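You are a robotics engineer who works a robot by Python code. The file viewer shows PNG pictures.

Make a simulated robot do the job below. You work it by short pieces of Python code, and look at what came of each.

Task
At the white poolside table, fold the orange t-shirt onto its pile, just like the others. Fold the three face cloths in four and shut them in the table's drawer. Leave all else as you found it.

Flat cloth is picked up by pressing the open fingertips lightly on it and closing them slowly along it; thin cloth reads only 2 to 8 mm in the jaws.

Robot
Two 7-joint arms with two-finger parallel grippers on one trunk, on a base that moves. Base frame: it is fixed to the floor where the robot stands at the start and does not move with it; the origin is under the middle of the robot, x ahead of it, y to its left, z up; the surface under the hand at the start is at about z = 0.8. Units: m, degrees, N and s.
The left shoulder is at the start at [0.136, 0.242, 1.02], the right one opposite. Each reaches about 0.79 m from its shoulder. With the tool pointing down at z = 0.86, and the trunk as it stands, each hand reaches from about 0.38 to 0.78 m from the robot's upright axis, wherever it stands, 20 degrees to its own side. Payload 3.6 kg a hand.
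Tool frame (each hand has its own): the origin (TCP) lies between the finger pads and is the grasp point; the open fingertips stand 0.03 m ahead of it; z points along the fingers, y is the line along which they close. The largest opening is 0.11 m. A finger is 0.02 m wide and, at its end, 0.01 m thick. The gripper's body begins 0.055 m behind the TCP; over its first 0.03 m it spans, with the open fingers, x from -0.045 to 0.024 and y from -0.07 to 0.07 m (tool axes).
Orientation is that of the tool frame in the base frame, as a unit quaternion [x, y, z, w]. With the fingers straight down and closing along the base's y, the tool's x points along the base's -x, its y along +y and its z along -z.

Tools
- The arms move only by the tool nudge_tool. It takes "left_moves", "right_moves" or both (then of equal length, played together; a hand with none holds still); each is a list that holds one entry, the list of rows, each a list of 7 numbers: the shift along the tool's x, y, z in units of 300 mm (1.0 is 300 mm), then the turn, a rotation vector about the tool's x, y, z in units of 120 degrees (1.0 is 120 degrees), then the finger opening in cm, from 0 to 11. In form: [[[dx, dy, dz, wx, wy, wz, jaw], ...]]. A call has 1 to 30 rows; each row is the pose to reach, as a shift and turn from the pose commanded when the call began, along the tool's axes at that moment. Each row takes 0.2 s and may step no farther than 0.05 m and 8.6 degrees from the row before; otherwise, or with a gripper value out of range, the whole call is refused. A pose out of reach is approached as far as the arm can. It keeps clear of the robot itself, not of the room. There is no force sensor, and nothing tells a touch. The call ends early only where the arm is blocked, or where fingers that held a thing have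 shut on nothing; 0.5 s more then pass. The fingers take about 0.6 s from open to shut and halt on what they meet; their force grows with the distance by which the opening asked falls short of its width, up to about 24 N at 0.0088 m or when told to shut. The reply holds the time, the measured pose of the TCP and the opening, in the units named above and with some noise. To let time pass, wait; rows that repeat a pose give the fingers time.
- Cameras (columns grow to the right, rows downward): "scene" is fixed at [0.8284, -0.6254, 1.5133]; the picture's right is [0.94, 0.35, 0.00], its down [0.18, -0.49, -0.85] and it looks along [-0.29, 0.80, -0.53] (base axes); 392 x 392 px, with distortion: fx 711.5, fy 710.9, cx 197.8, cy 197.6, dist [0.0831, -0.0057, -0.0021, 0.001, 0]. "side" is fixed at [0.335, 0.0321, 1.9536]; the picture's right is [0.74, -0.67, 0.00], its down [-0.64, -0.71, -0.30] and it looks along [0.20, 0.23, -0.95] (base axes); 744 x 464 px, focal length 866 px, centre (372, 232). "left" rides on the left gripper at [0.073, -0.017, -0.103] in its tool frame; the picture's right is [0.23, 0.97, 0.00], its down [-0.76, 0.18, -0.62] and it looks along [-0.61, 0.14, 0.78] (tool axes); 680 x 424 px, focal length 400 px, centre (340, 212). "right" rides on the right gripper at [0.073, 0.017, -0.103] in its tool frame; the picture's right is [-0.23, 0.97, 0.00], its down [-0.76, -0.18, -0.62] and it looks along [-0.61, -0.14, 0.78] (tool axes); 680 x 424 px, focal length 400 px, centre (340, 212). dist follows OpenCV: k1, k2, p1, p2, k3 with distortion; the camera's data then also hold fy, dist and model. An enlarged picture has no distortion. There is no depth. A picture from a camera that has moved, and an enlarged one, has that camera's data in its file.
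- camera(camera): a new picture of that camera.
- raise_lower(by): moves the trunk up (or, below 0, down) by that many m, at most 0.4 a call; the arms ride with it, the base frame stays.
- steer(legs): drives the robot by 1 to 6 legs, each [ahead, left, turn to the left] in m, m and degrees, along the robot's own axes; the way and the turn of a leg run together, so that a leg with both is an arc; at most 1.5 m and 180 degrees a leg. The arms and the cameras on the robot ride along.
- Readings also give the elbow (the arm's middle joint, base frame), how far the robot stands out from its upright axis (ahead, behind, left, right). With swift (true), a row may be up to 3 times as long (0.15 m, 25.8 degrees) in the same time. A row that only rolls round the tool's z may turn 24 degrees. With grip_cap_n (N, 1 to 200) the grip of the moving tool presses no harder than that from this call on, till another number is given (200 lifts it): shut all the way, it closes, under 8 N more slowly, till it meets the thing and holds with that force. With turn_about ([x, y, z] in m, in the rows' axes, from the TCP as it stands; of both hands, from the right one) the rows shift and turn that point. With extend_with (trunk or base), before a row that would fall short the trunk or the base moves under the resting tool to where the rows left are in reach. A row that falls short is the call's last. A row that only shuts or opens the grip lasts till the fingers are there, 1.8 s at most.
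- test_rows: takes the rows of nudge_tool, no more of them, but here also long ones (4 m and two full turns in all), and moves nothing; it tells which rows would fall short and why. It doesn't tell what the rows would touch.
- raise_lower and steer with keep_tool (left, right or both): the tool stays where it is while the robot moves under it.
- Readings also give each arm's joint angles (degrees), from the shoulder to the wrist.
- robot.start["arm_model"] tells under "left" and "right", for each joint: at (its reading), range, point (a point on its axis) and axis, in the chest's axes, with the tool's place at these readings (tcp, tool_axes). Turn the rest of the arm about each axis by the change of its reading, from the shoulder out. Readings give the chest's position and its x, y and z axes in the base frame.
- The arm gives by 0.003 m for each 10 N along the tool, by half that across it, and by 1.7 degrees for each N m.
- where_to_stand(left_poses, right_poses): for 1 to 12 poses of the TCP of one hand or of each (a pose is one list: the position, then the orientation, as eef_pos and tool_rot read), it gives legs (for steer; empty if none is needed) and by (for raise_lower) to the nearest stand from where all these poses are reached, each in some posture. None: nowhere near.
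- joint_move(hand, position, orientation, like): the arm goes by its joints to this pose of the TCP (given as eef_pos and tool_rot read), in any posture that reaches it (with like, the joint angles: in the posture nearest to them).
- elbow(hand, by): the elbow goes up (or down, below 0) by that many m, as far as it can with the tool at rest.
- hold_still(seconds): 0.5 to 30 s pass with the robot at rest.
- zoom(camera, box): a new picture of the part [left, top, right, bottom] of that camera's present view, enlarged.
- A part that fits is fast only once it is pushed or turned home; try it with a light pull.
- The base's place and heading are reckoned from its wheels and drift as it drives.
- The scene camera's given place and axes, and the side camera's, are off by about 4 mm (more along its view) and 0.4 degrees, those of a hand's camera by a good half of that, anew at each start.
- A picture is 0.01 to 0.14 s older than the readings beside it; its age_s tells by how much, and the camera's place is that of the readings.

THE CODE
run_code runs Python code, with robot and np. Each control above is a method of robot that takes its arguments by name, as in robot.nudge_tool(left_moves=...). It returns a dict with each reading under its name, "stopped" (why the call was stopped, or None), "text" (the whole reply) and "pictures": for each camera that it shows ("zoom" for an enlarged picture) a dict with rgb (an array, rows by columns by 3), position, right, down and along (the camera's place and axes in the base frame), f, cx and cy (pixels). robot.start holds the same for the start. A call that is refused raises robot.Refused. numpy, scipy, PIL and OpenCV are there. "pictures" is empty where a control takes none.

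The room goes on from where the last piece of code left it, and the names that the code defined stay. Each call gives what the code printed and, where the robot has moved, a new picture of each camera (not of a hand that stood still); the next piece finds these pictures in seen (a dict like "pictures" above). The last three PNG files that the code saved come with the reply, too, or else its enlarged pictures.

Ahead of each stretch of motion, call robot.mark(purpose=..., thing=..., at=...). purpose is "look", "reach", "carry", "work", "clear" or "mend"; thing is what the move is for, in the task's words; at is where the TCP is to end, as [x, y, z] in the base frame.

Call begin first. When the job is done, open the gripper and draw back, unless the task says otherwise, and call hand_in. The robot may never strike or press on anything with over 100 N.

Request:
begin()

```text
The code runs in /workdir/runs/start0.
time_s: 0.0
left_eef_pos: [0.3347, 0.3723, 0.9527]
left_tool_rot: [-0.003, 1.0, 0.0, 0.004]
left_finger_gap: 0.1102
left_joint angles: [46.2, 129.1, -16.0, 139.0, 150.8, -88.6, 55.6]
left_elbow: [0.074, 0.489, 1.2019]
right_eef_pos: [0.4726, -0.0195, 1.0237]
right_tool_rot: [-0.004, 1.0, 0.001, 0.003]
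right_finger_gap: 0.1102
right_joint angles: [138.8, 15.8, -89.6, 95.8, -99.9, 116.9, -138.1]
right_elbow: [0.404, -0.2986, 1.1729]
trunk travel left (down, up): [-0.14, 0.623]
robot x, y, heading: [0.003, 0.001, -0.2]
stands out: [0.53, 0.28, 0.57, 0.36]
chest position: [0.118, 0.0003, 1.0261]
chest axes: [[0.9452, 0.0, -0.3264], [0.0, 1.0, -0.0002], [0.3264, 0.0001, 0.9452]]
at 0 s; pictures: scene, right, left, side
```

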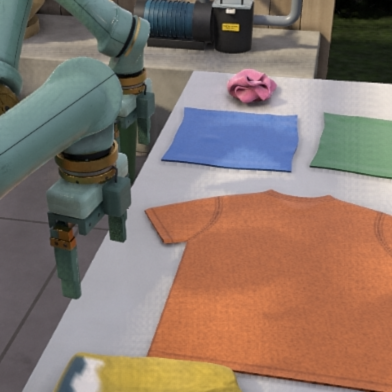

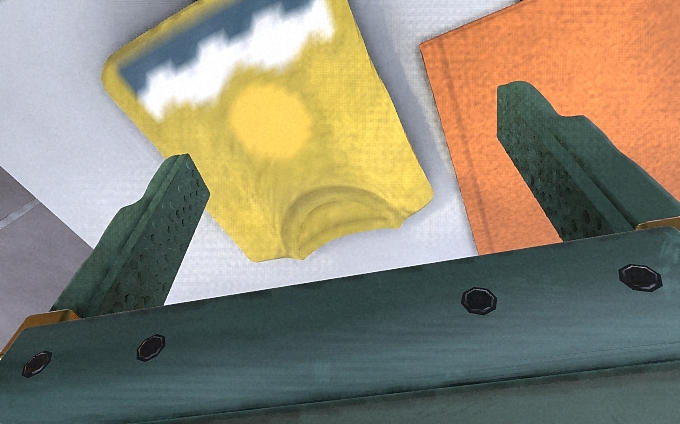

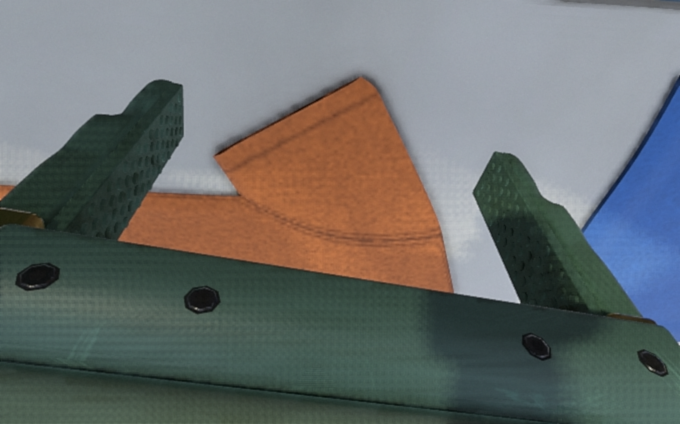

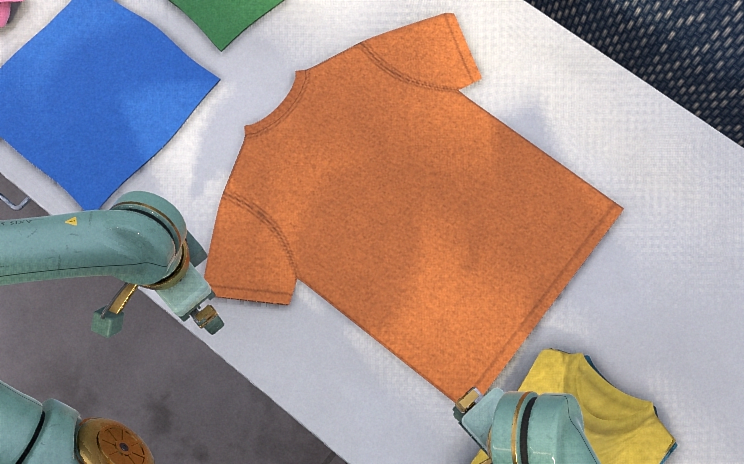

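```python
import json
s=robot.start
for k,v in s.items():
    if k=='pictures':
        for c,p in v.items(): print(c,{a:(b if a!='rgb' else b.shape) for a,b in p.items()})
    else: print(k,v)
print([m for m in dir(robot) if not m.startswith('_')])
```

```text
stopped None
text time_s: 0.0
left_eef_pos: [0.3347, 0.3723, 0.9527]
left_tool_rot: [-0.003, 1.0, 0.0, 0.004]
left_finger_gap: 0.1102
left_joint angles: [46.2, 129.1, -16.0, 139.0, 150.8, -88.6, 55.6]
left_elbow: [0.074, 0.489, 1.2019]
right_eef_pos: [0.4726, -0.0195, 1.0237]
right_tool_rot: [-0.004, 1.0, 0.001, 0.003]
right_finger_gap: 0.1102
right_joint angles: [138.8, 15.8, -89.6, 95.8, -99.9, 116.9, -138.1]
right_elbow: [0.404, -0.2986, 1.1729]
trunk travel left (down, up): [-0.14, 0.623]
robot x, y, heading: [0.003, 0.001, -0.2]
stands out: [0.53, 0.28, 0.57, 0.36]
chest position: [0.118, 0.0003, 1.0261]
chest axes: [[0.9452, 0.0, -0.3264], [0.0, 1.0, -0.0002], [0.3264, 0.0001, 0.9452]]
time_s 0.0
left_eef_pos [0.3347, 0.3723, 0.9527]
left_tool_rot [-0.003, 1.0, 0.0, 0.004]
left_finger_gap 0.1102
left_joint angles [46.2, 129.1, -16.0, 139.0, 150.8, -88.6, 55.6]
left_elbow [0.074, 0.489, 1.2019]
right_eef_pos [0.4726, -0.0195, 1.0237]
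right_tool_rot [-0.004, 1.0, 0.001, 0.003]
right_finger_gap 0.1102
right_joint angles [138.8, 15.8, -89.6, 95.8, -99.9, 116.9, -138.1]
right_elbow [0.404, -0.2986, 1.1729]
trunk travel left (down, up) [-0.14, 0.623]
robot x, y, heading [0.003, 0.001, -0.2]
stands out [0.53, 0.28, 0.57, 0.36]
chest position [0.118, 0.0003, 1.0261]
chest axes [[0.9452, 0.0, -0.3264], [0.0, 1.0, -0.0002], [0.3264, 0.0001, 0.9452]]
scene {'position': array([ 0.8284, -0.6254,  1.5133]), 'right': array([0.9382, 0.3462, 0.    ]), 'down': array([ 0.1819, -0.4929, -0.8509]), 'along': array([-0.2945,  0.7983, -0.5253]), 'f': 711.5, 'cx': 197.8, 'cy': 197.6, 'fy': 710.9, 'dist': array([ 0.0831, -0.0057, -0.0021,  0.001 ,  0.    ]), 'model': 'radial', 'age_s': 0.041, 'rgb': (392, 392, 3)}
right {'position': array([ 0.3997, -0.0034,  1.1258]), 'right': array([0.2198, 0.9756, 0.0037]), 'down': array([ 0.7609, -0.1738,  0.6252]), 'along': array([ 0.6106, -0.1346, -0.7805]), 'f': 400.2, 'cx': 340.0, 'cy': 212.0, 'age_s': 0.032, 'rgb': (424, 680, 3)}
left {'position': array([0.261 , 0.3537, 1.0551]), 'right': array([-2.321e-01,  9.727e-01, -8.000e-04]), 'down': array([0.756 , 0.1809, 0.6291]), 'along': array([ 0.612 ,  0.1455, -0.7774]), 'f': 400.2, 'cx': 340.0, 'cy': 212.0, 'age_s': 0.018, 'rgb': (424, 680, 3)}
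side {'position': array([0.335 , 0.0321, 1.9536]), 'right': array([ 0.745 , -0.6671,  0.    ]), 'down': array([-0.6355, -0.7096, -0.3043]), 'along': array([ 0.203 ,  0.2267, -0.9526]), 'f': 865.8, 'cx': 372.0, 'cy': 232.0, 'age_s': 0.033, 'rgb': (464, 744, 3)}
arm_model {'left': {'at': [46.16, 129.08, -16.01, 139.0, 150.83, -88.63, 55.64], 'range': [[-66.0, 170.0], [-23.0, 147.0], [-147.0, 147.0], [2.0, 144.0], [-164.0, 164.0], [-164.0, 164.0], [-172.0, 172.0]], 'point': [[0.0193, 0.1735, 0.0001], [0.0193, 0.2416, 0.0002], [-0.0233, 0.3142, 0.041], [-0.0987, 0.4888, 0.1522], [-0.0082, 0.464, 0.1752], [0.1644, 0.3716, 0.1808], [0.1828, 0.3717, 0.129]], 'axis': [[0.0001, -1.0, -0.0001], [0.6922, -0.0001, 0.7217], [0.455, -0.7762, -0.4364], [0.3476, 0.606, -0.7155], [-0.8813, 0.4718, -0.0285], [-0.8388, -0.4926, 0.2321], [-0.3351, -0.0008, 0.9422]], 'slides': [False, False, False, False, False, False, False], 'tcp': [0.2281, 0.3718, 0.0018], 'tool_axes': [[-0.9422, -0.0047, -0.3351], [-0.0047, 1.0, -0.0008], [0.3351, 0.0008, -0.9422]]}, 'right': {'at': [138.82, 15.82, -89.64, 95.78, -99.94, 116.88, -138.15], 'range': [[-66.0, 170.0], [-23.0, 147.0], [-147.0, 147.0], [2.0, 144.0], [-164.0, 164.0], [-164.0, 164.0], [-172.0, 172.0]], 'point': [[0.0193, -0.1738, 0.0001], [0.0193, -0.2419, 0.0001], [0.0786, -0.2674, 0.0679], [0.2219, -0.2989, 0.2322], [0.2509, -0.2132, 0.2664], [0.2725, -0.0204, 0.2929], [0.2907, -0.0202, 0.241]], 'axis': [[0.0001, -1.0, -0.0001], [0.7531, 0.0001, -0.6579], [0.633, -0.2726, 0.7245], [-0.7542, -0.0062, 0.6566], [0.1099, 0.9847, 0.1355], [-0.3845, 0.6421, -0.6632], [0.3312, 0.0027, -0.9436]], 'slides': [False, False, False, False, False, False, False], 'tcp': [0.3354, -0.0199, 0.1136], 'tool_axes': [[-0.9435, -0.0073, -0.3312], [-0.0077, 1.0, 0.0001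], [0.3312, 0.0027, -0.9436]]}}
['Refused', 'start']
at 0 s; pictures: none, as the robot has not moved
```

```python
import cv2
from PIL import Image
from scipy.spatial.transform import Rotation as Rot
np.set_printoptions(precision=4,suppress=True)
def ray(p,u,v):
    if 'dist' in p and p.get('dist') is not None:
        K=np.array([[p['f'],0,p['cx']],[0,p.get('fy',p['f']),p['cy']],[0,0,1]])
        x,y=cv2.undistortPoints(np.array([[[u,v]]],float),K,np.array(p['dist']))[0,0]
    else:
        x=(u-p['cx'])/p['f'];y=(v-p['cy'])/p['f']
    d=np.array(p['along'])+x*np.array(p['right'])+y*np.array(p['down'])
    return np.array(p['position']),d/np.linalg.norm(d)
def onz(p,u,v,z=0.8):
    o,d=ray(p,u,v);return o+d*(z-o[2])/d[2]
def proj(p,P):
    P=np.atleast_2d(np.array(P,float))-np.array(p['position'])
    c=np.stack([P@np.array(p['right']),P@np.array(p['down']),P@np.array(p['along'])],1)
    if 'dist' in p and p.get('dist') is not None:
        K=np.array([[p['f'],0,p['cx']],[0,p.get('fy',p['f']),p['cy']],[0,0,1]])
        return cv2.projectPoints(c,np.zeros(3),np.zeros(3),K,np.array(p['dist']))[0][:,0]
    return np.stack([p['cx']+p['f']*c[:,0]/c[:,2],p['cy']+p['f']*c[:,1]/c[:,2]],1)
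def tri(*obs):
    A=np.zeros((3,3));b=np.zeros(3);R=[]
    for p,u,v in obs:
        o,d=ray(p,u,v);M=np.eye(3)-np.outer(d,d);A+=M;b+=M@o;R.append((o,M))
    X=np.linalg.solve(A,b)
    return X,[float(np.linalg.norm(M@(X-o))) for o,M in R]
def save(img,name,k=1):
    im=Image.fromarray(np.asarray(img).astype(np.uint8))
    if k!=1: im=im.resize((int(im.width*k),int(im.height*k)),Image.LANCZOS)
    im.save(name)
def ortho(p,x0,x1,y0,y1,z=0.8,res=0.001,grid=0.1):
    # picture: up = +x, left = +y
    xs=np.arange(x1,x0,-res);ys=np.arange(y1,y0,-res)
    Y,X=np.meshgrid(ys,xs)
    P=np.stack([X.ravel(),Y.ravel(),np.full(X.size,z)],1)
    Q=P-np.array(p['position'])
    c=np.stack([Q@np.array(p['right']),Q@np.array(p['down']),Q@np.array(p['along'])],1)
    bad=c[:,2]<0.01
    x=c[:,0]/c[:,2];y=c[:,1]/c[:,2]
    if p.get('dist') is not None:
        k1,k2,p1,p2,k3=p['dist'];r2=x*x+y*y;f=1+k1*r2+k2*r2**2+k3*r2**3
        bad|=r2>1
        x,y=x*f+2*p1*x*y+p2*(r2+2*x*x),y*f+p1*(r2+2*y*y)+2*p2*x*y
    u=p['cx']+p['f']*x;v=p['cy']+p.get('fy',p['f'])*y
    u[bad]=-10
    im=cv2.remap(np.ascontiguousarray(p['rgb']),u.reshape(X.shape).astype(np.float32),v.reshape(X.shape).astype(np.float32),cv2.INTER_CUBIC)
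    if grid:
        ov=im.copy()
        for gx in np.arange(np.ceil(x0/grid)*grid,x1,grid):
            r=int(round((x1-gx)/res));cv2.line(ov,(0,r),(ov.shape[1],r),(0,255,255),1)
        for gy in np.arange(np.ceil(y0/grid)*grid,y1,grid):
            r=int(round((y1-gy)/res));cv2.line(ov,(r,0),(r,ov.shape[0]),(0,255,255),1)
        im=(0.65*im+0.35*ov).astype(np.uint8)
        for gx in np.arange(np.ceil(x0/grid)*grid,x1,grid):
            r=int(round((x1-gx)/res));cv2.putText(im,'%.2f'%gx,(2,r-2),0,0.4,(255,0,0),1)
        for gy in np.arange(np.ceil(y0/grid)*grid,y1,grid):
            r=int(round((y1-gy)/res));cv2.putText(im,'%.2f'%gy,(r+2,12),0,0.4,(255,0,0),1)
    return im
P0=robot.start['pictures']
save(ortho(P0['side'],0.1,1.2,-0.5,1.0,res=0.0015),'a.png')
save(ortho(P0['scene'],0.1,1.2,-0.5,1.3,res=0.0015),'b.png')
save(ortho(P0['right'],0.2,0.9,-0.5,0.3,z=0.83,res=0.001),'c.png')
```

```text
at 0 s; pictures: a.png, b.png, c.png
```

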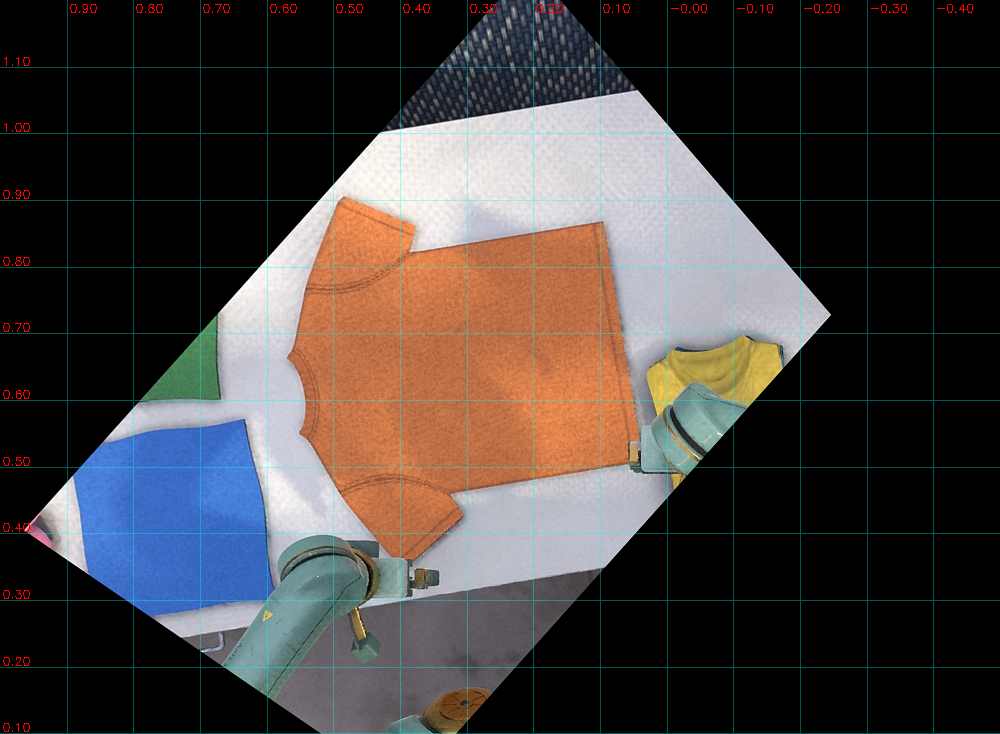

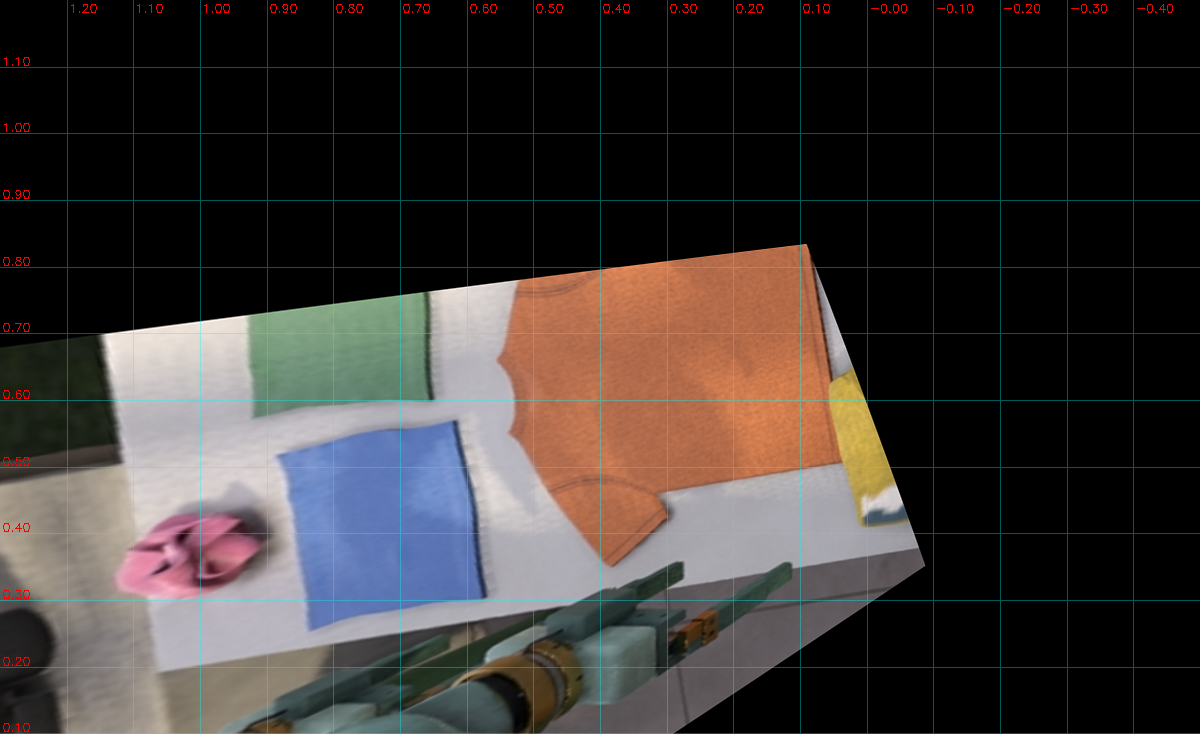

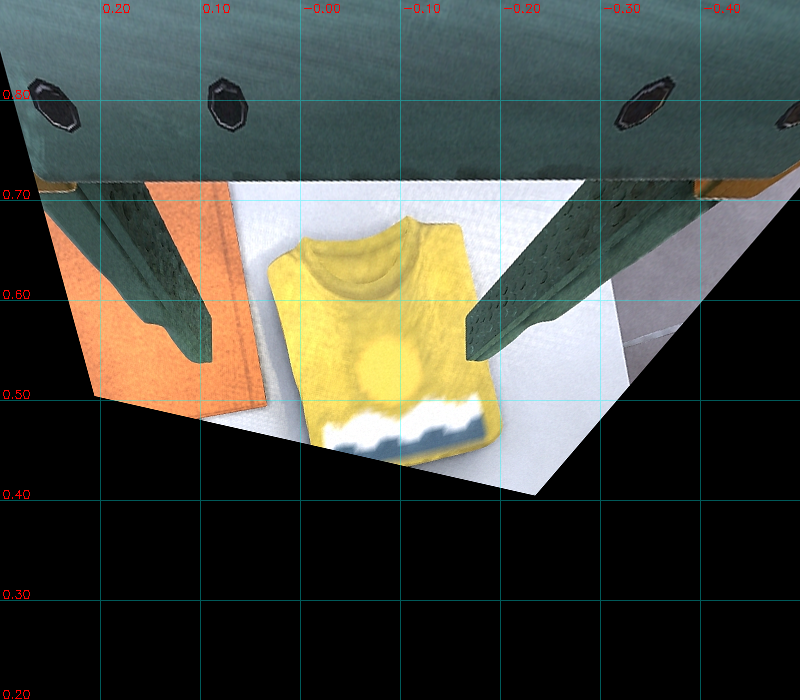

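```python
z1=robot.zoom(camera='side',box=[480,320,720,464])['pictures']['zoom']
z2=robot.zoom(camera='scene',box=[200,50,300,125])['pictures']['zoom']
z3=robot.zoom(camera='right',box=[80,0,460,280])['pictures']['zoom']
print({k:(v if k!='rgb' else v.shape) for k,v in z1.items()})
```

```text
{'position': array([0.335 , 0.0321, 1.9536]), 'right': array([ 0.745 , -0.6671,  0.    ]), 'down': array([-0.6355, -0.7096, -0.3043]), 'along': array([ 0.203 ,  0.2267, -0.9526]), 'f': 2684.1, 'cx': -334.8, 'cy': -255.2, 'age_s': 0.033, 'rgb': (464, 744, 3)}
at 0 s; pictures: 002_zoom.png, 003_zoom.png, 004_zoom.png
```

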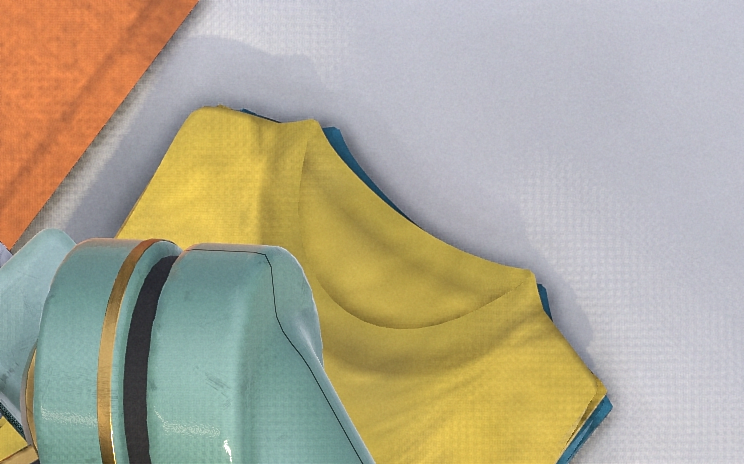

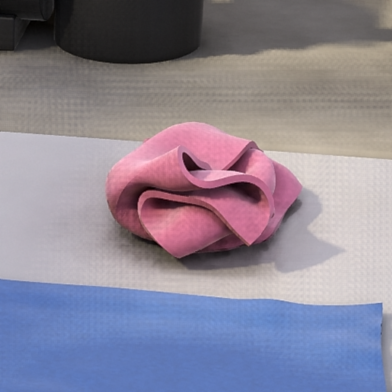

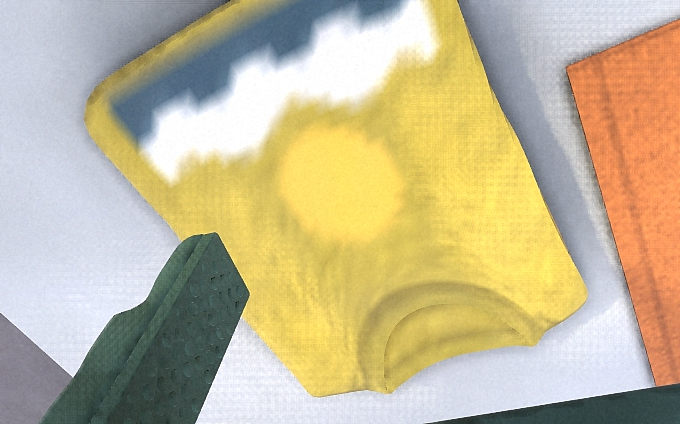

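```python
z4=robot.zoom(camera='scene',box=[40,300,260,392])['pictures']['zoom']
z5=robot.zoom(camera='side',box=[0,130,140,250])['pictures']['zoom']
z6=robot.zoom(camera='side',box=[200,20,400,180])['pictures']['zoom']
```

```text
at 0 s; pictures: 005_zoom.png, 006_zoom.png, 007_zoom.png
```

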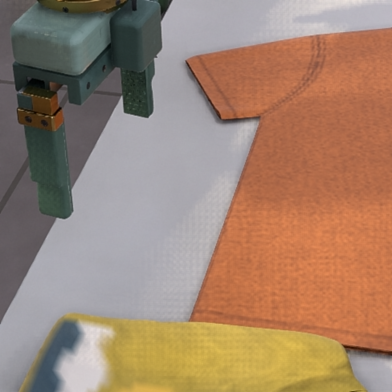

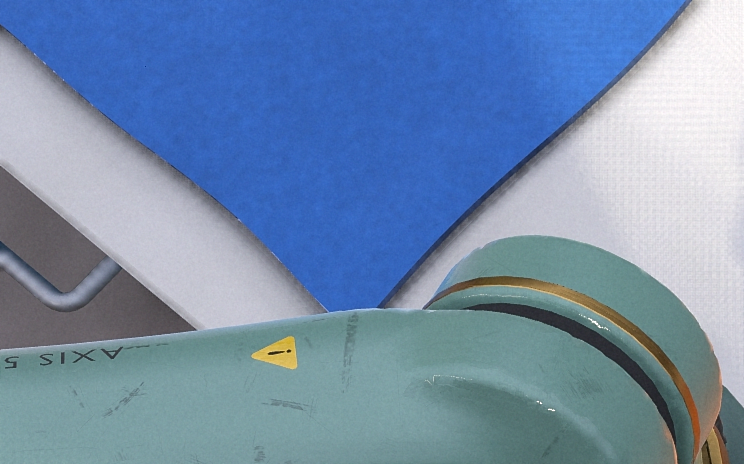

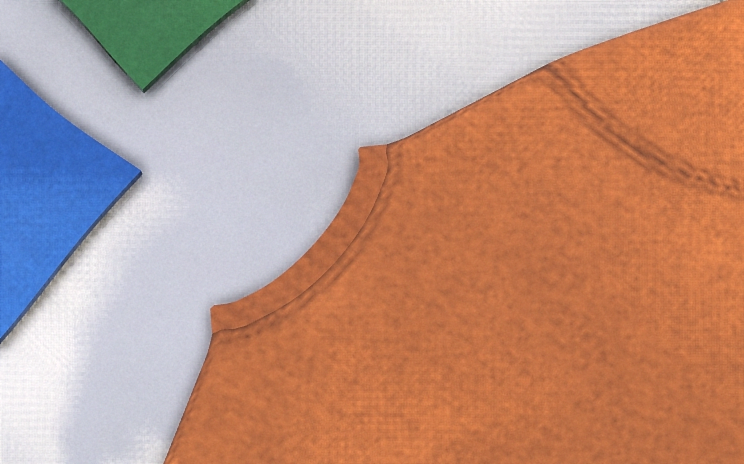

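```python
za=robot.zoom(camera='scene',box=[130,180,220,270])['pictures']['zoom']
zb=robot.zoom(camera='side',box=[180,230,340,330])['pictures']['zoom']
zc=robot.zoom(camera='left',box=[180,50,440,212])['pictures']['zoom']
```

```text
at 0 s; pictures: 008_zoom.png, 009_zoom.png, 010_zoom.png
```

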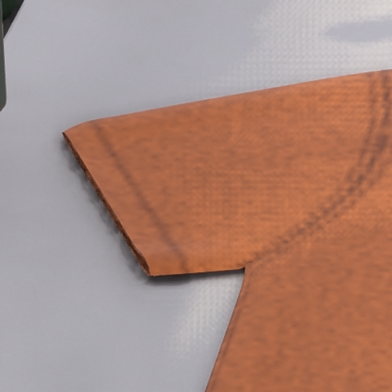

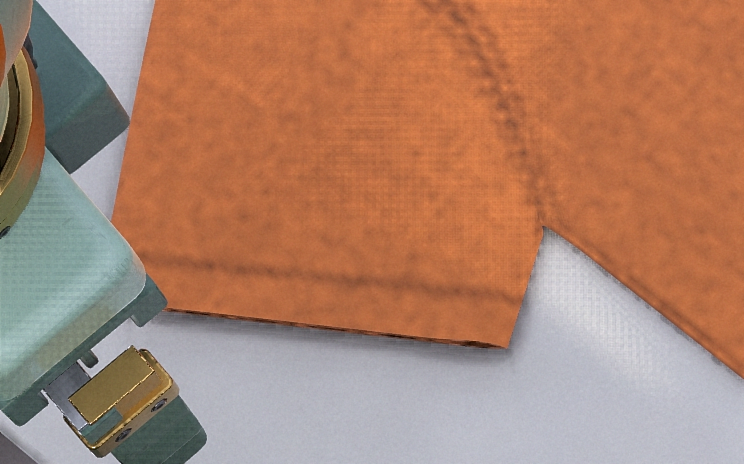

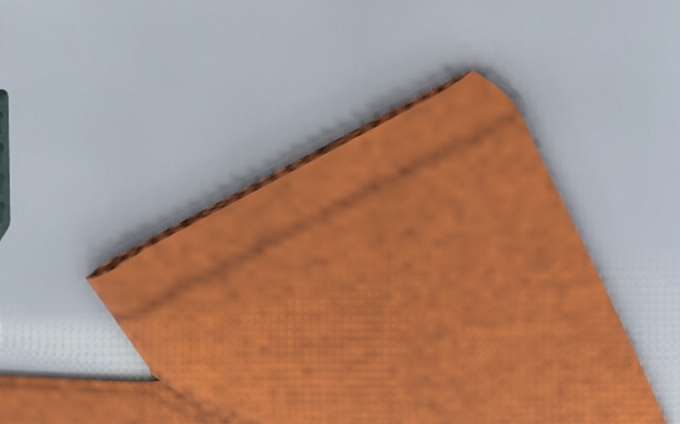

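```python
print(tri((za,150,275),(zb,509,347),(zc,88,277)))
print(tri((zb,509,347),(zc,88,277)))
print(tri((za,245,267),(zb,544,227),(zc,158,380)))
print(tri((zb,544,227),(zc,158,380)))
print(tri((za,63,133),(zc,472,71)))
print('pile collar tips',tri((z1,318,121),(z3,536,346)),tri((z1,533,270),(z3,390,393)))
print('pile shoulder',tri((z1,606,388),(z3,316,396)))
S=P0['side']
e1=onz(S,347,464);e2=onz(S,0,174);print(e1,e2)
e3=onz(S,523,0);e4=onz(S,744,148);print(e3,e4)
for a,b in((e1,e2),(e4,e3)):
    d=b-a;print(np.degrees(np.arctan2(-d[0],d[1])))
th=np.radians(9.2)
U=np.array([np.cos(th),np.sin(th),0]);V=np.array([-np.sin(th),np.cos(th),0]);Z=np.array([0,0,1.])
def T(p): return np.array([p@U,p@V,p[2]])
def B(u,v,z): return u*U+v*V+z*Z
for n,(u,v) in dict(farhem=(623,208),fararm=(458,89),farsl1=(481,79),farsl2=(453,13),farsh=(360,43),col1=(297,70),col2=(246,125),nearsh=(224,192),neararm=(297,278),nearsl=(290,304)).items():
    print(n,T(onz(S,u,v,0.803)))
R0=P0['right']
print('nearhem',T(onz(R0,420,44,0.803)))
print('edges',T(e1),T(e2),T(e3),T(e4))
```

```text
(array([0.4278, 0.3002, 0.802 ]), [0.003404857964867312, 0.0032865757377423797, 0.00240265268375157])
(array([0.4264, 0.3012, 0.809 ]), [0.0009224774255845344, 0.000922477425584429])
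(array([0.4598, 0.3216, 0.8001]), [0.0036925674003776272, 0.0033391374523456096, 0.002971344314244344])
(array([0.4577, 0.3222, 0.808 ]), [0.0007048843769018293, 0.0007048843769018049])
(array([0.35  , 0.3879, 0.7965]), [0.0014388438699833358, 0.0014388438699834104])
pile collar tips (array([ 0.6696, -0.0049,  0.8244]), [0.002741667801993136, 0.0027416678019931214]) (array([ 0.6927, -0.11  ,  0.8214]), [0.0009197242030863368, 0.0009197242030863016])
pile shoulder (array([ 0.6789, -0.1609,  0.8259]), [0.0020634401922261505, 0.00206344019222613])
[0.3475 0.0944 0.8   ] [0.2428 0.7262 0.8   ]
[1.0014 0.4301 0.8   ] [1.0658 0.0432 0.8   ]
9.410923425153209
9.443297905731773
farhem [ 0.8714 -0.0432  0.803 ]
fararm [0.8732 0.2497 0.803 ]
farsl1 [0.9076 0.2332 0.803 ]
farsl2 [0.9703 0.333  0.803 ]
farsh [0.8417 0.4103 0.803 ]
col1 [0.7479 0.4544 0.803 ]
col2 [0.6334 0.4541 0.803 ]
nearsh [0.5361 0.4096 0.803 ]
neararm [0.5054 0.2476 0.803 ]
nearsl [0.4717 0.2313 0.803 ]
nearhem [ 0.5031 -0.0431  0.803 ]
edges [0.3581 0.0376 0.8   ] [0.3558 0.678  0.8   ] [1.0573 0.2644 0.8   ] [ 1.059  -0.1277  0.8   ]
at 0 s; pictures: none, as the robot has not moved
```

```python
th=np.radians(9.4)
U=np.array([np.cos(th),np.sin(th),0]);V=np.array([-np.sin(th),np.cos(th),0])
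def ori(yaw=0,pitch=0,roll=0):
    # yaw (deg, about up, relative to table); yaw 0: closing along V, camera on robot's side. pitch>0: fingers point to tool's -x (away from camera); roll about tool x
    R0=np.array([[-1,0,0],[0,1,0],[0,0,-1.]])
    return Rot.from_euler('z',np.degrees(th)+yaw,degrees=True)*Rot.from_matrix(R0)*Rot.from_euler('y',-pitch,degrees=True)*Rot.from_euler('x',roll,degrees=True)
print(ori(0,30).as_matrix())
def pose(u,v,z,yaw=0,pitch=0,roll=0): return list(map(float,list(B(u,v,z))+list(ori(yaw,pitch,roll).as_quat())))
for pit in (0,20,40):
    r=robot.where_to_stand(left_poses=[pose(0.935,0.29,0.83,0,pit)],right_poses=[pose(0.865,-0.02,0.83,0,pit)])
    print(pit,r['text'])
for yl,yr in((90,-90),(-90,90),(90,90),(-90,-90)):
    r=robot.where_to_stand(left_poses=[pose(0.935,0.29,0.83,yl,0)],right_poses=[pose(0.865,-0.02,0.83,yr,0)])
    print(yl,yr,r['text'])
print(r)
```

```text
[[-0.8544 -0.1633  0.4933]
 [-0.1414  0.9866  0.0817]
 [-0.5     0.     -0.866 ]]
0 legs: [[0.225, 0.225, 0.0]]
by: 0.1
20 legs: [[0.225, 0.225, 0.0]]
by: 0.1
40 legs: [[0.225, 0.15, 0.0]]
by: 0.1
90 -90 legs: [[0.225, 0.225, 0.0]]
by: 0.1
-90 90 legs: [[0.225, 0.225, 0.0]]
by: 0.1
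90 90 legs: [[0.225, 0.225, 0.0]]
by: 0.1
-90 -90 legs: [[0.225, 0.225, 0.0]]
by: 0.1
{'stopped': None, 'text': 'legs: [[0.225, 0.225, 0.0]]\nby: 0.1', 'legs': [[0.225, 0.225, 0.0]], 'by': 0.1, 'pictures': {}}
at 0 s; pictures: scene, side
```

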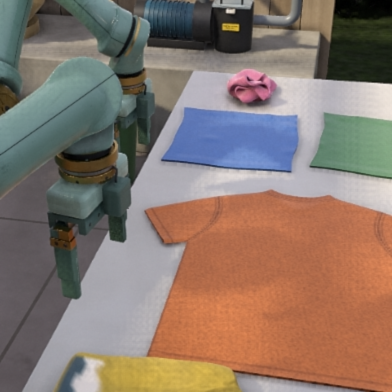

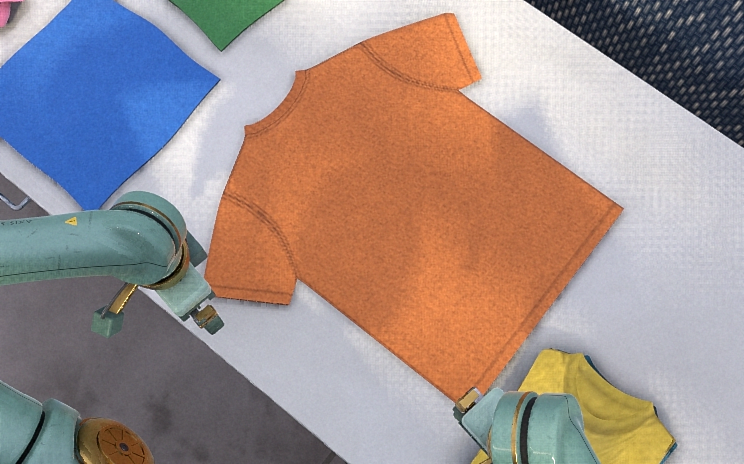

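```python
for u in (0.75,0.8,0.85,0.9,1.0,1.05,1.1,1.2,1.4):
    r=robot.where_to_stand(left_poses=[pose(u,0.2,0.83,0,0)])
    r2=robot.where_to_stand(left_poses=[pose(u,0.2,0.83,0,40)])
    print(u,r['text'].replace('\n',' '),'|',r2['text'].replace('\n',' '))
```

```text
0.75 legs: [[0.075, 0.0, 0.0], [0.0, 0.0, -15.0]] by: 0.0 | legs: [] by: 0.0
0.8 legs: [[0.225, 0.0, 0.0]] by: 0.1 | legs: [] by: -0.1
0.85 legs: [[0.225, 0.0, 0.0], [0.0, 0.0, -15.0]] by: 0.1 | legs: [[0.075, 0.0, 0.0]] by: 0.0
0.9 legs: [[0.225, 0.15, 0.0], [0.0, 0.0, -15.0]] by: 0.1 | legs: [[0.075, 0.0, 0.0], [0.0, 0.0, -15.0]] by: 0.0
1.0 legs: [[0.225, 0.15, 0.0], [0.0, 0.0, -60.0]] by: 0.1 | legs: [[0.225, 0.075, 0.0], [0.0, 0.0, -15.0]] by: 0.1
1.05 legs: [[0.225, 0.15, 0.0], [0.0, 0.0, -60.0]] by: 0.1 | legs: [[0.225, 0.15, 0.0], [0.0, 0.0, -30.0]] by: 0.1
1.1 legs: None by: None | legs: [[0.225, 0.15, 0.0], [0.0, 0.0, -60.0]] by: 0.1
1.2 legs: None by: None | legs: None by: None
1.4 legs: None by: None | legs: None by: None
at 0 s; pictures: scene, side
```

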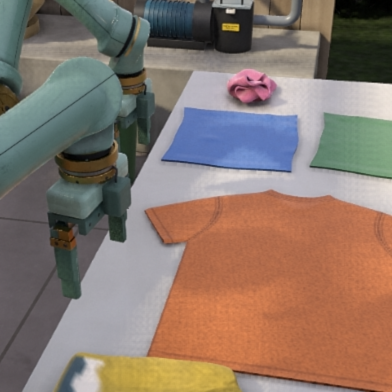

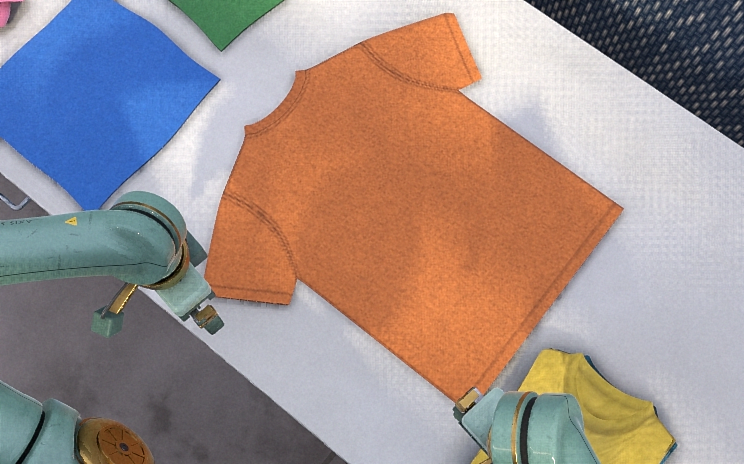

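```python
AM=robot.start['arm_model']
def fk(hand,q,full=False):
    m=AM[hand];R=np.eye(3);t=np.zeros(3);pts=[];axs=[]
    for i in range(7):
        a=np.array(m['axis'][i]);a/=np.linalg.norm(a);p=np.array(m['point'][i])
        pts.append(R@p+t);axs.append(R@a)
        Ri=Rot.from_rotvec(a*np.radians(q[i]-m['at'][i])).as_matrix()
        t=R@(p-Ri@p)+t;R=R@Ri
    P=R@np.array(m['tcp'])+t;Rt=R@np.array(m['tool_axes']).T
    return (P,Rt,np.array(pts),np.array(axs)) if full else (P,Rt)
ST=dict(robot.start)
def chest(st=None):
    st=st or ST
    return np.array(st['chest position']),np.array(st['chest axes']).T
c,Rc=chest()
for h in('left','right'):
    P,Rt=fk(h,ST[h+'_joint angles']);print(c+Rc@P,Rot.from_matrix(Rc@Rt).as_quat())
    P,Rt,pts,axs=fk(h,[0]*7,True);print(P,'\n',Rt,'\n',pts,'\n',axs)
def ik(hand,q0,Pw,Rw,ch,iters=60,mid=0.02):
    c,Rc=ch;Pt=Rc.T@(Pw-c);Rt=Rc.T@Rw
    rg=np.array(AM[hand]['range']);q=np.array(q0,float)
    for it in range(iters):
        P,R,pts,axs=fk(hand,q,True)
        e=np.r_[Pt-P,0.2*Rot.from_matrix(Rt@R.T).as_rotvec()]
        if np.linalg.norm(e)<2e-4 and it>3:break
        J=np.vstack([np.cross(axs,P-pts).T,0.2*axs.T])
        x=(q-rg.mean(1))/(rg[:,1]-rg[:,0])*2
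        w=np.ones(7)
        for k in range(2):
            Jw=J*w;Ji=(w[:,None]*Jw.T)@np.linalg.inv(Jw@Jw.T+1e-4*np.eye(6))
            dq=Ji@e+(np.eye(7)-Ji@J)@(-mid*w*x**5*3)
            w=np.where(((q>=rg[:,1]-0.5)&(dq>0))|((q<=rg[:,0]+0.5)&(dq<0)),0.0,w)
        n=np.abs(dq).max()
        if n>0.15:dq*=0.15/n
        q=np.clip(q+np.degrees(dq),rg[:,0],rg[:,1])
    return q,np.linalg.norm(e)
```

```text
[0.3343 0.3721 0.9535] [-0.0021  1.      0.0005  0.0053]
[ 0.0198  0.2416 -0.7897] 
 [[-1.      0.0002  0.0006]
 [ 0.0002  1.     -0.0001]
 [-0.0006 -0.     -1.    ]] 
 [[ 0.0193  0.1735  0.0001]
 [ 0.0194  0.2416  0.0002]
 [ 0.0194  0.2416 -0.0934]
 [ 0.0487  0.2416 -0.3117]
 [ 0.0196  0.2416 -0.4039]
 [ 0.0197  0.2416 -0.5997]
 [ 0.0197  0.2416 -0.6547]] 
 [[ 0.0001 -1.     -0.0001]
 [ 1.      0.      0.0006]
 [-0.0005 -0.      1.    ]
 [-0.     -1.     -0.    ]
 [-0.0006  0.      1.    ]
 [-0.0004 -0.8659  0.5002]
 [-0.0006  0.0001  1.    ]]
[ 0.4717 -0.0194  1.024 ] [-0.0036  1.      0.0013  0.002 ]
[ 0.0197 -0.2419 -0.7899] 
 [[-1.      0.      0.0006]
 [-0.0001  1.      0.0001]
 [-0.0006  0.     -1.    ]] 
 [[ 0.0193 -0.1738  0.0001]
 [ 0.0193 -0.2419  0.0001]
 [ 0.0193 -0.2419 -0.0935]
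 [ 0.0486 -0.2418 -0.3118]
 [ 0.0195 -0.2419 -0.4041]
 [ 0.0197 -0.2418 -0.5999]
 [ 0.0197 -0.2419 -0.6549]] 
 [[ 0.0001 -1.     -0.0001]
 [-1.     -0.0001 -0.0007]
 [ 0.0007  0.0001 -1.    ]
 [ 0.0001 -1.     -0.0001]
 [ 0.0006  0.0001 -1.    ]
 [ 0.0004 -0.8659 -0.5003]
 [ 0.0006  0.0001 -1.    ]]
at 0 s; pictures: none, as the robot has not moved
```

```python
from scipy.spatial.transform import Slerp
CMD={};JAW={'left':11.0,'right':11.0};LOG=[]
def sync(hands=('left','right')):
    for h in hands: CMD[h]=(np.array(ST[h+'_eef_pos']),Rot.from_quat(ST[h+'_tool_rot']))
sync()
def ypr(R):
    R0=Rot.from_matrix(np.array([[-1,0,0],[0,1,0],[0,0,-1.]]))
    e=(Rot.from_euler('z',-th)*R*R0.inv()).as_euler('ZYX',degrees=True)
    return np.array([e[0],-e[1],-e[2]])
def upd(r,quiet=False):
    for k,v in r.items():
        if k not in('pictures',): ST[k]=v
    LOG.append({k:v for k,v in r.items() if k!='pictures'})
    if not quiet: show()
    if r.get('stopped'): print('STOPPED:',r['stopped'])
    return r
def show():
    for h in('left','right'):
        p=np.array(ST[h+'_eef_pos']);print(h,'uvz',T(p),'ypr',np.round(ypr(Rot.from_quat(ST[h+'_tool_rot'])),1),'gap',ST[h+'_finger_gap'],'err',np.round(1000*T(p-CMD[h][0]),1),'q',ST[h+'_joint angles'])
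    b=ST['robot x, y, heading'];print('base uv',T(np.array([b[0],b[1],0]))[:2],'hd',round(b[2]-np.degrees(th),1),'chest',T(np.array(ST['chest position'])),'t',ST['time_s'])
def rows(h,path):
    p0,R0=CMD[h];out=[]
    for p,R,j in path:
        out.append([float(x) for x in list(R0.inv().apply(p-p0)/0.3)+list((R0.inv()*R).as_rotvec(degrees=True)/120)+[min(11,max(0,j))]])
    return [out]
def cur(h): return (CMD[h][0],CMD[h][1],JAW[h])
def W(u,v,z,yaw=0,pitch=0,roll=0,jaw=0): return (B(u,v,z),ori(yaw,pitch,roll),jaw)
def dense(wps,m=40,smooth=0):
    P=[];Q=[];J=[]
    for a,b in zip(wps[:-1],wps[1:]):
        t=np.linspace(0,1,m,endpoint=False)
        P+=list(a[0][None]*(1-t[:,None])+b[0][None]*t[:,None]);J+=list(a[2]*(1-t)+b[2]*t)
        Q+=list(Slerp([0,1],Rot.concatenate([a[1],b[1]]))(t).as_quat())
    P.append(wps[-1][0]);Q.append(wps[-1][1].as_quat());J.append(wps[-1][2])
    P=np.array(P);Q=np.array(Q);J=np.array(J,float)
    for i in range(1,len(Q)):
        if Q[i]@Q[i-1]<0:Q[i]*=-1
    if smooth:
        def sm(A):
            o=A.copy()
            for i in range(len(A)):
                k=min(smooth,i,len(A)-1-i);o[i]=A[i-k:i+k+1].mean(0)
            return o
        P=sm(P);Q=sm(Q)
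    return P,Rot.from_quat(Q),J
def plan(left=None,right=None,step=0.035,ang=7.5,smooth=10,ease=True,nmin=1):
    D={h:dense([cur(h)]+w,smooth=smooth) for h,w in(('left',left),('right',right)) if w}
    c=None
    for h,(P,R,J) in D.items():
        ci=np.maximum(np.linalg.norm(np.diff(P,axis=0),axis=1)/step,np.degrees((R[:-1].inv()*R[1:]).magnitude())/ang)
        ci=np.maximum(ci,np.abs(np.diff(J))/3.0)
        c=ci if c is None else np.maximum(c,ci)
    s=np.r_[0,np.cumsum(c+1e-6)]
    n=max(nmin,int(np.ceil(s[-1]+(1.0 if ease and s[-1]>1.5 else 0))))
    w=np.ones(n)
    if ease and n>2: w[0]=0.55;w[-1]=0.45
    ss=np.cumsum(w)/w.sum()*s[-1];idx=np.interp(ss,s,np.arange(len(s)))
    out={}
    for h,(P,R,J) in D.items():
        ii=np.arange(len(P));Rs=Slerp(ii,R)(np.clip(idx,0,len(P)-1))
        out[h]=[(np.array([np.interp(x,ii,P[:,k]) for k in range(3)]),Rs[i],float(np.interp(x,ii,J))) for i,x in enumerate(idx)]
    return out
def test(pl):
    n=len(next(iter(pl.values())));k=max(1,int(np.ceil(n/30)))
    r=robot.test_rows(**{h+'_moves':rows(h,p[::-1][::k][::-1]) for h,p in pl.items()});print('n',n,r['text']);return r
def go(pl,quiet=False,**kw):
    n=len(next(iter(pl.values())))
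    for a in range(0,n,30):
        part={h:p[a:a+30] for h,p in pl.items()}
        r=robot.nudge_tool(**{h+'_moves':rows(h,p) for h,p in part.items()},**kw)
        for h,p in part.items(): CMD[h]=(p[-1][0],p[-1][1]);JAW[h]=p[-1][2]
        upd(r,quiet or a+30<n)
        if r.get('stopped'):
            print(r['text']);sync(list(part));break
    return r
def mark(purpose,thing,at): robot.mark(purpose=purpose,thing=thing,at=[float(x) for x in at])
def leg_to(u,v,hd):
    b=ST['robot x, y, heading'];a=np.radians(b[2]);d=B(u,v,0)[:2]-np.array(b[:2])
    d=np.array([np.cos(a)*d[0]+np.sin(a)*d[1],-np.sin(a)*d[0]+np.cos(a)*d[1]])
    t=np.radians(hd)+th-a
    if abs(t)>1e-3:
        M=np.array([[np.sin(t),-(1-np.cos(t))],[1-np.cos(t),np.sin(t)]])/t;d=np.linalg.solve(M,d)
    return [float(d[0]),float(d[1]),float(np.degrees(t))]
def chest_at(u,v,hd,fwd=0.115,z=1.026,tilt=19.05):
    Rz=Rot.from_euler('z',hd+np.degrees(th),degrees=True)
    return B(u,v,z)+Rz.apply([fwd,0,0]),(Rz*Rot.from_euler('y',tilt,degrees=True)).as_matrix()
def sim(h,wps,ch,q=None,pr=True):
    q=np.array(ST[h+'_joint angles'] if q is None else q,float)
    P,R=fk(h,q);a=(ch[0]+ch[1]@P,Rot.from_matrix(ch[1]@R),0);worst=0
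    for w in wps:
        Pd,Rd,_=dense([a,w],m=10);we=0
        for p,r in zip(Pd,Rd):
            q,e=ik(h,q,p,r.as_matrix(),ch,iters=25);we=max(we,e)
        el=T(ch[0]+ch[1]@fk(h,q,True)[2][3]);worst=max(worst,we)
        if pr:print(' ',h,T(w[0]),'q',np.round(q),'err %.4f'%we,'elbow',np.round(el,2))
        a=w
    return q,worst
ch=chest_at(0.04,0.14,0)
sim('left',[W(0.44,0.325,0.83,-90),W(0.59,0.325,0.95,-90),W(0.724,0.325,0.84,-90,0,-15)],ch)
sim('right',[W(0.525,-0.028,0.83,90),W(0.59,-0.028,0.87,90),W(0.631,-0.028,0.84,90,0,30)],ch)
print(ori(-90,0,-15).as_matrix()[:,2]@U,ori(90,0,30).as_matrix()[:,2]@U, ypr(ori(-90,10,-15)))
print(leg_to(0.04,0.14,0))
```

```text
left [0.44  0.325 0.83 ] q [-33. 138.  48. 138. 119. -71.  13.] err 0.0003 elbow [0.38 0.57 1.16]
  left [0.59  0.325 0.95 ] q [-35. 145.  62.  98. 148. -98.  -7.] err 0.0000 elbow [0.4  0.54 1.17]
  left [0.724 0.325 0.84 ] q [-66. 147.  91.  80. 107. -95. -12.] err 0.0105 elbow [0.45 0.53 1.04]
  right [ 0.525 -0.028  0.83 ] q [ 155.   19. -147.  133. -109.   43. -172.] err 0.0748 elbow [ 0.4  -0.19  1.22]
  right [ 0.59  -0.028  0.87 ] q [ 157.   19. -147.  126. -109.   42. -172.] err 0.0993 elbow [ 0.39 -0.19  1.23]
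  right [ 0.631 -0.028  0.84 ] q [ 150.   21. -147.  119. -130.   47. -172.] err 0.0993 elbow [ 0.41 -0.2   1.2 ]
0.25881904510252074 0.5000000000000001 [-90.  10. -15.]
[0.025103634938200566, 0.1422662868054518, 9.600000000000001]
at 0 s; pictures: none, as the robot has not moved
```

```python
show()
ch=chest_at(0.04,0.14,0)
print('L');sim('left',[W(0.44,0.325,0.83,-90),W(0.59,0.325,0.95,-90),W(0.724,0.325,0.84,-90,0,10)],ch)
print('L+');sim('left',[W(0.44,0.325,0.83,90),W(0.59,0.325,0.95,90),W(0.724,0.325,0.84,90,0,-10)],ch)
print('R');sim('right',[W(0.525,-0.028,0.83,-90),W(0.59,-0.028,0.87,-90),W(0.631,-0.028,0.84,-90,0,30)],ch)
rng=np.random.default_rng(0)
def postures(h,w,ch,n=40):
    rg=np.array(AM[h]['range']);out=[]
    for i in range(n):
        q,e=ik(h,rng.uniform(rg[:,0],rg[:,1]),w[0],w[1].as_matrix(),ch,iters=120)
        if e<1e-3 and not any(np.abs(q-o).max()<30 for o in out): out.append(q)
    for q in out: print('  ',np.round(q),'elbow',np.round(T(ch[0]+ch[1]@fk(h,q,True)[2][3]),2))
    return out
for h,w in(('right',W(0.6,-0.028,0.83,90)),('right',W(0.6,-0.028,0.83,-90)),('left',W(0.6,0.325,0.83,-90))):
    print(h,ypr(w[1]));postures(h,w,ch)
```

```text
left uvz [0.391  0.3126 0.9527] ypr [-9.1  0.5  0. ] gap 0.1102 err [0. 0. 0.] q [46.2, 129.1, -16.0, 139.0, 150.8, -88.6, 55.6]
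right uvz [ 0.4631 -0.0964  1.0237] ypr [-8.9  0.3 -0.1] gap 0.1102 err [0. 0. 0.] q [138.8, 15.8, -89.6, 95.8, -99.9, 116.9, -138.1]
base uv [0.0031 0.0005] hd -9.6 chest [ 0.1165 -0.019   1.0261] t 0.0
L
  left [0.44  0.325 0.83 ] q [-33. 138.  48. 138. 119. -71.  13.] err 0.0003 elbow [0.38 0.57 1.16]
  left [0.59  0.325 0.95 ] q [-35. 145.  62.  98. 148. -98.  -7.] err 0.0000 elbow [0.4  0.54 1.17]
  left [0.724 0.325 0.84 ] q [ -66.  147.   83.   72.  132. -101.  -20.] err 0.0791 elbow [0.45 0.53 1.04]
L+
  left [0.44  0.325 0.83 ] q [-20. 147.  31. 136. 126. -52. 172.] err 0.0164 elbow [0.36 0.54 1.21]
  left [0.59  0.325 0.95 ] q [-30. 147.  56.  98. 150. -93. 169.] err 0.0164 elbow [0.39 0.53 1.19]
  left [0.724 0.325 0.84 ] q [ -66.  147.   83.   72.  132. -101.  160.] err 0.0893 elbow [0.45 0.53 1.04]
R
  right [ 0.525 -0.028  0.83 ] q [ 116.   43.  -99.  118. -118.  102.  -48.] err 0.0000 elbow [ 0.42 -0.3   1.05]
  right [ 0.59  -0.028  0.87 ] q [ 122.   38. -100.  102. -113.  104.  -60.] err 0.0000 elbow [ 0.43 -0.27  1.08]
  right [ 0.631 -0.028  0.84 ] q [ 118.   17. -114.   56.  -99.  128. -101.] err 0.0000 elbow [ 0.48 -0.17  1.06]
right [90. -0. -0.]
   [ -65.  143.   82.   99. -118.  103.  120.] elbow [ 0.44 -0.27  1.04]
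   [  88.   33.  -61.   99. -159.  140.   96.] elbow [ 0.44 -0.25  0.93]
   [ 146.   20. -144.   99.  143.  -62.  -24.] elbow [ 0.43 -0.19  1.18]
   [-50. 147.  61.  99. 130. -84.  -6.] elbow [ 0.44 -0.25  1.11]
   [  80.   28.  -49.   99.  139. -162.   38.] elbow [ 0.43 -0.23  0.9 ]
   [ 147.   19. -146.   99.  -67.   59.  121.] elbow [ 0.42 -0.19  1.19]
right [-90.  -0.  -0.]
   [ 136.   30. -127.   99.  -91.   77.  -54.] elbow [ 0.43 -0.24  1.13]
   [ 138.   29. -130.   99.  134.  -74.  167.] elbow [ 0.43 -0.23  1.14]
   [  91.   34.  -66.   99. -153.  134.  -80.] elbow [ 0.44 -0.26  0.95]
   [-50. 147.  61.  99. -99.  85. -55.] elbow [ 0.44 -0.25  1.11]
left [-90.  -0.  -0.]
   [-45. 147.  54. 100. 132. -79. -12.] elbow [0.43 0.53 1.13]
   [ 110.   40.  -91.  100.  125. -109.    5.] elbow [0.43 0.56 1.02]
   [ 114.   40.  -97.  100. -119.  104.  117.] elbow [0.43 0.56 1.04]
   [  89.   36.  -62.  100. -156.  137.   96.] elbow [0.43 0.54 0.94]
   [-45. 147.  54. 100. -93.  79. 124.] elbow [0.43 0.53 1.13]
   [  83.   33.  -54.  100.  132. -148.   27.] elbow [0.43 0.53 0.92]
at 0 s; pictures: none, as the robot has not moved
```

```python
mark('reach','orange t-shirt',B(0.44,0.325,0.83))
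r=upd(robot.steer(legs=[leg_to(0.045,0.14,0)]),True);sync();show()
```

```text
left uvz [0.3737 0.5085 0.953 ] ypr [0.5 0.5 0. ] gap 0.1102 err [0. 0. 0.] q [46.2, 129.1, -16.0, 139.0, 150.9, -88.7, 55.6]
right uvz [0.5134 0.1171 1.0237] ypr [ 0.7  0.2 -0.1] gap 0.1102 err [0. 0. 0.] q [138.9, 15.9, -89.7, 95.8, -99.9, 116.9, -138.2]
base uv [0.04   0.1378] hd 0.3 chest [0.1586 0.1357 1.0263] t 1.8
at 2 s; pictures: scene, right, left, side
```

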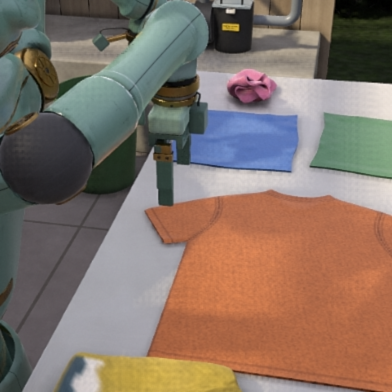

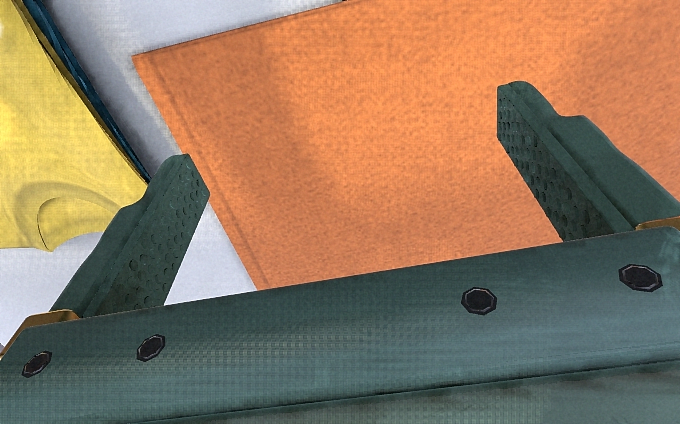

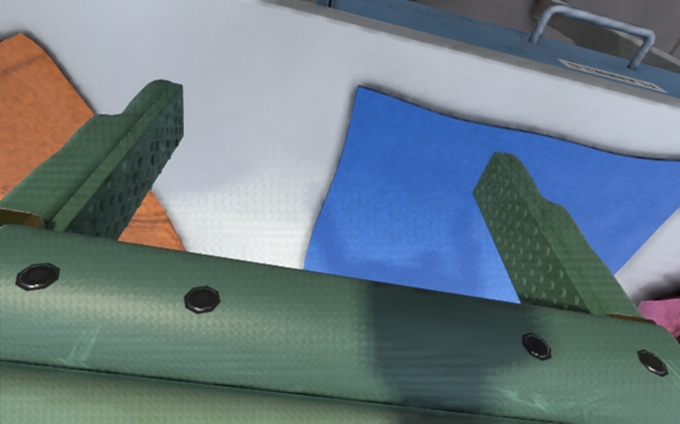

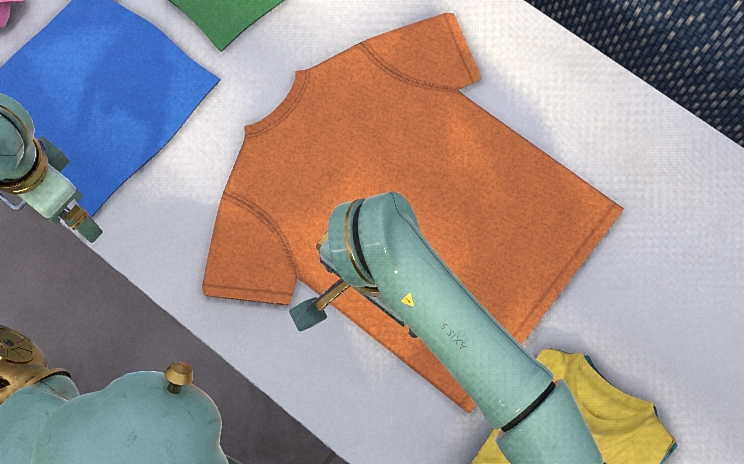

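```python
P1=dict(seen)
zd=robot.zoom(camera='left',box=[510,0,680,106])['pictures']['zoom']
ze=robot.zoom(camera='right',box=[0,0,400,260])['pictures']['zoom']
save(zd['rgb'][::-1,::-1],'a.png',1.5);save(ze['rgb'][::-1,::-1],'b.png',1.3)
def orthoT(p,u0,u1,v0,v1,z=0.8,res=0.001,grid=0.05):
    q=dict(p)
    for k in('position','right','down','along'): q[k]=T(np.array(p[k]))
    return ortho(q,u0,u1,v0,v1,z,res,grid)
save(orthoT(P1['side'],0.3,1.05,-0.35,0.85,0.803,0.001),'c.png')
print('hem',T(onz(P1['right'],132,56,0.803)),T(onz(P1['side'],471,412,0.803)),tri((P1['right'],132,56),(P0['right'],420,44)))
print('tip',T(onz(P1['left'],22,33,0.803)),T(onz(P1['side'],203,295,0.803)),T(onz(zc,472,71,0.803)),tri((P1['left'],22,33),(zc,472,71)))
```

```text
hem [ 0.5039 -0.0477  0.803 ] [ 0.5107 -0.0487  0.803 ] (array([0.5031, 0.0374, 0.8068]), [0.0007676358037254272, 0.0007676358037254623])
tip [0.4099 0.3212 0.803 ] [0.4078 0.3303 0.803 ] [0.4076 0.3257 0.803 ] (array([0.3477, 0.3873, 0.809 ]), [0.000847554422277951, 0.00084755442227785])
at 2 s; pictures: a.png, b.png, c.png
```

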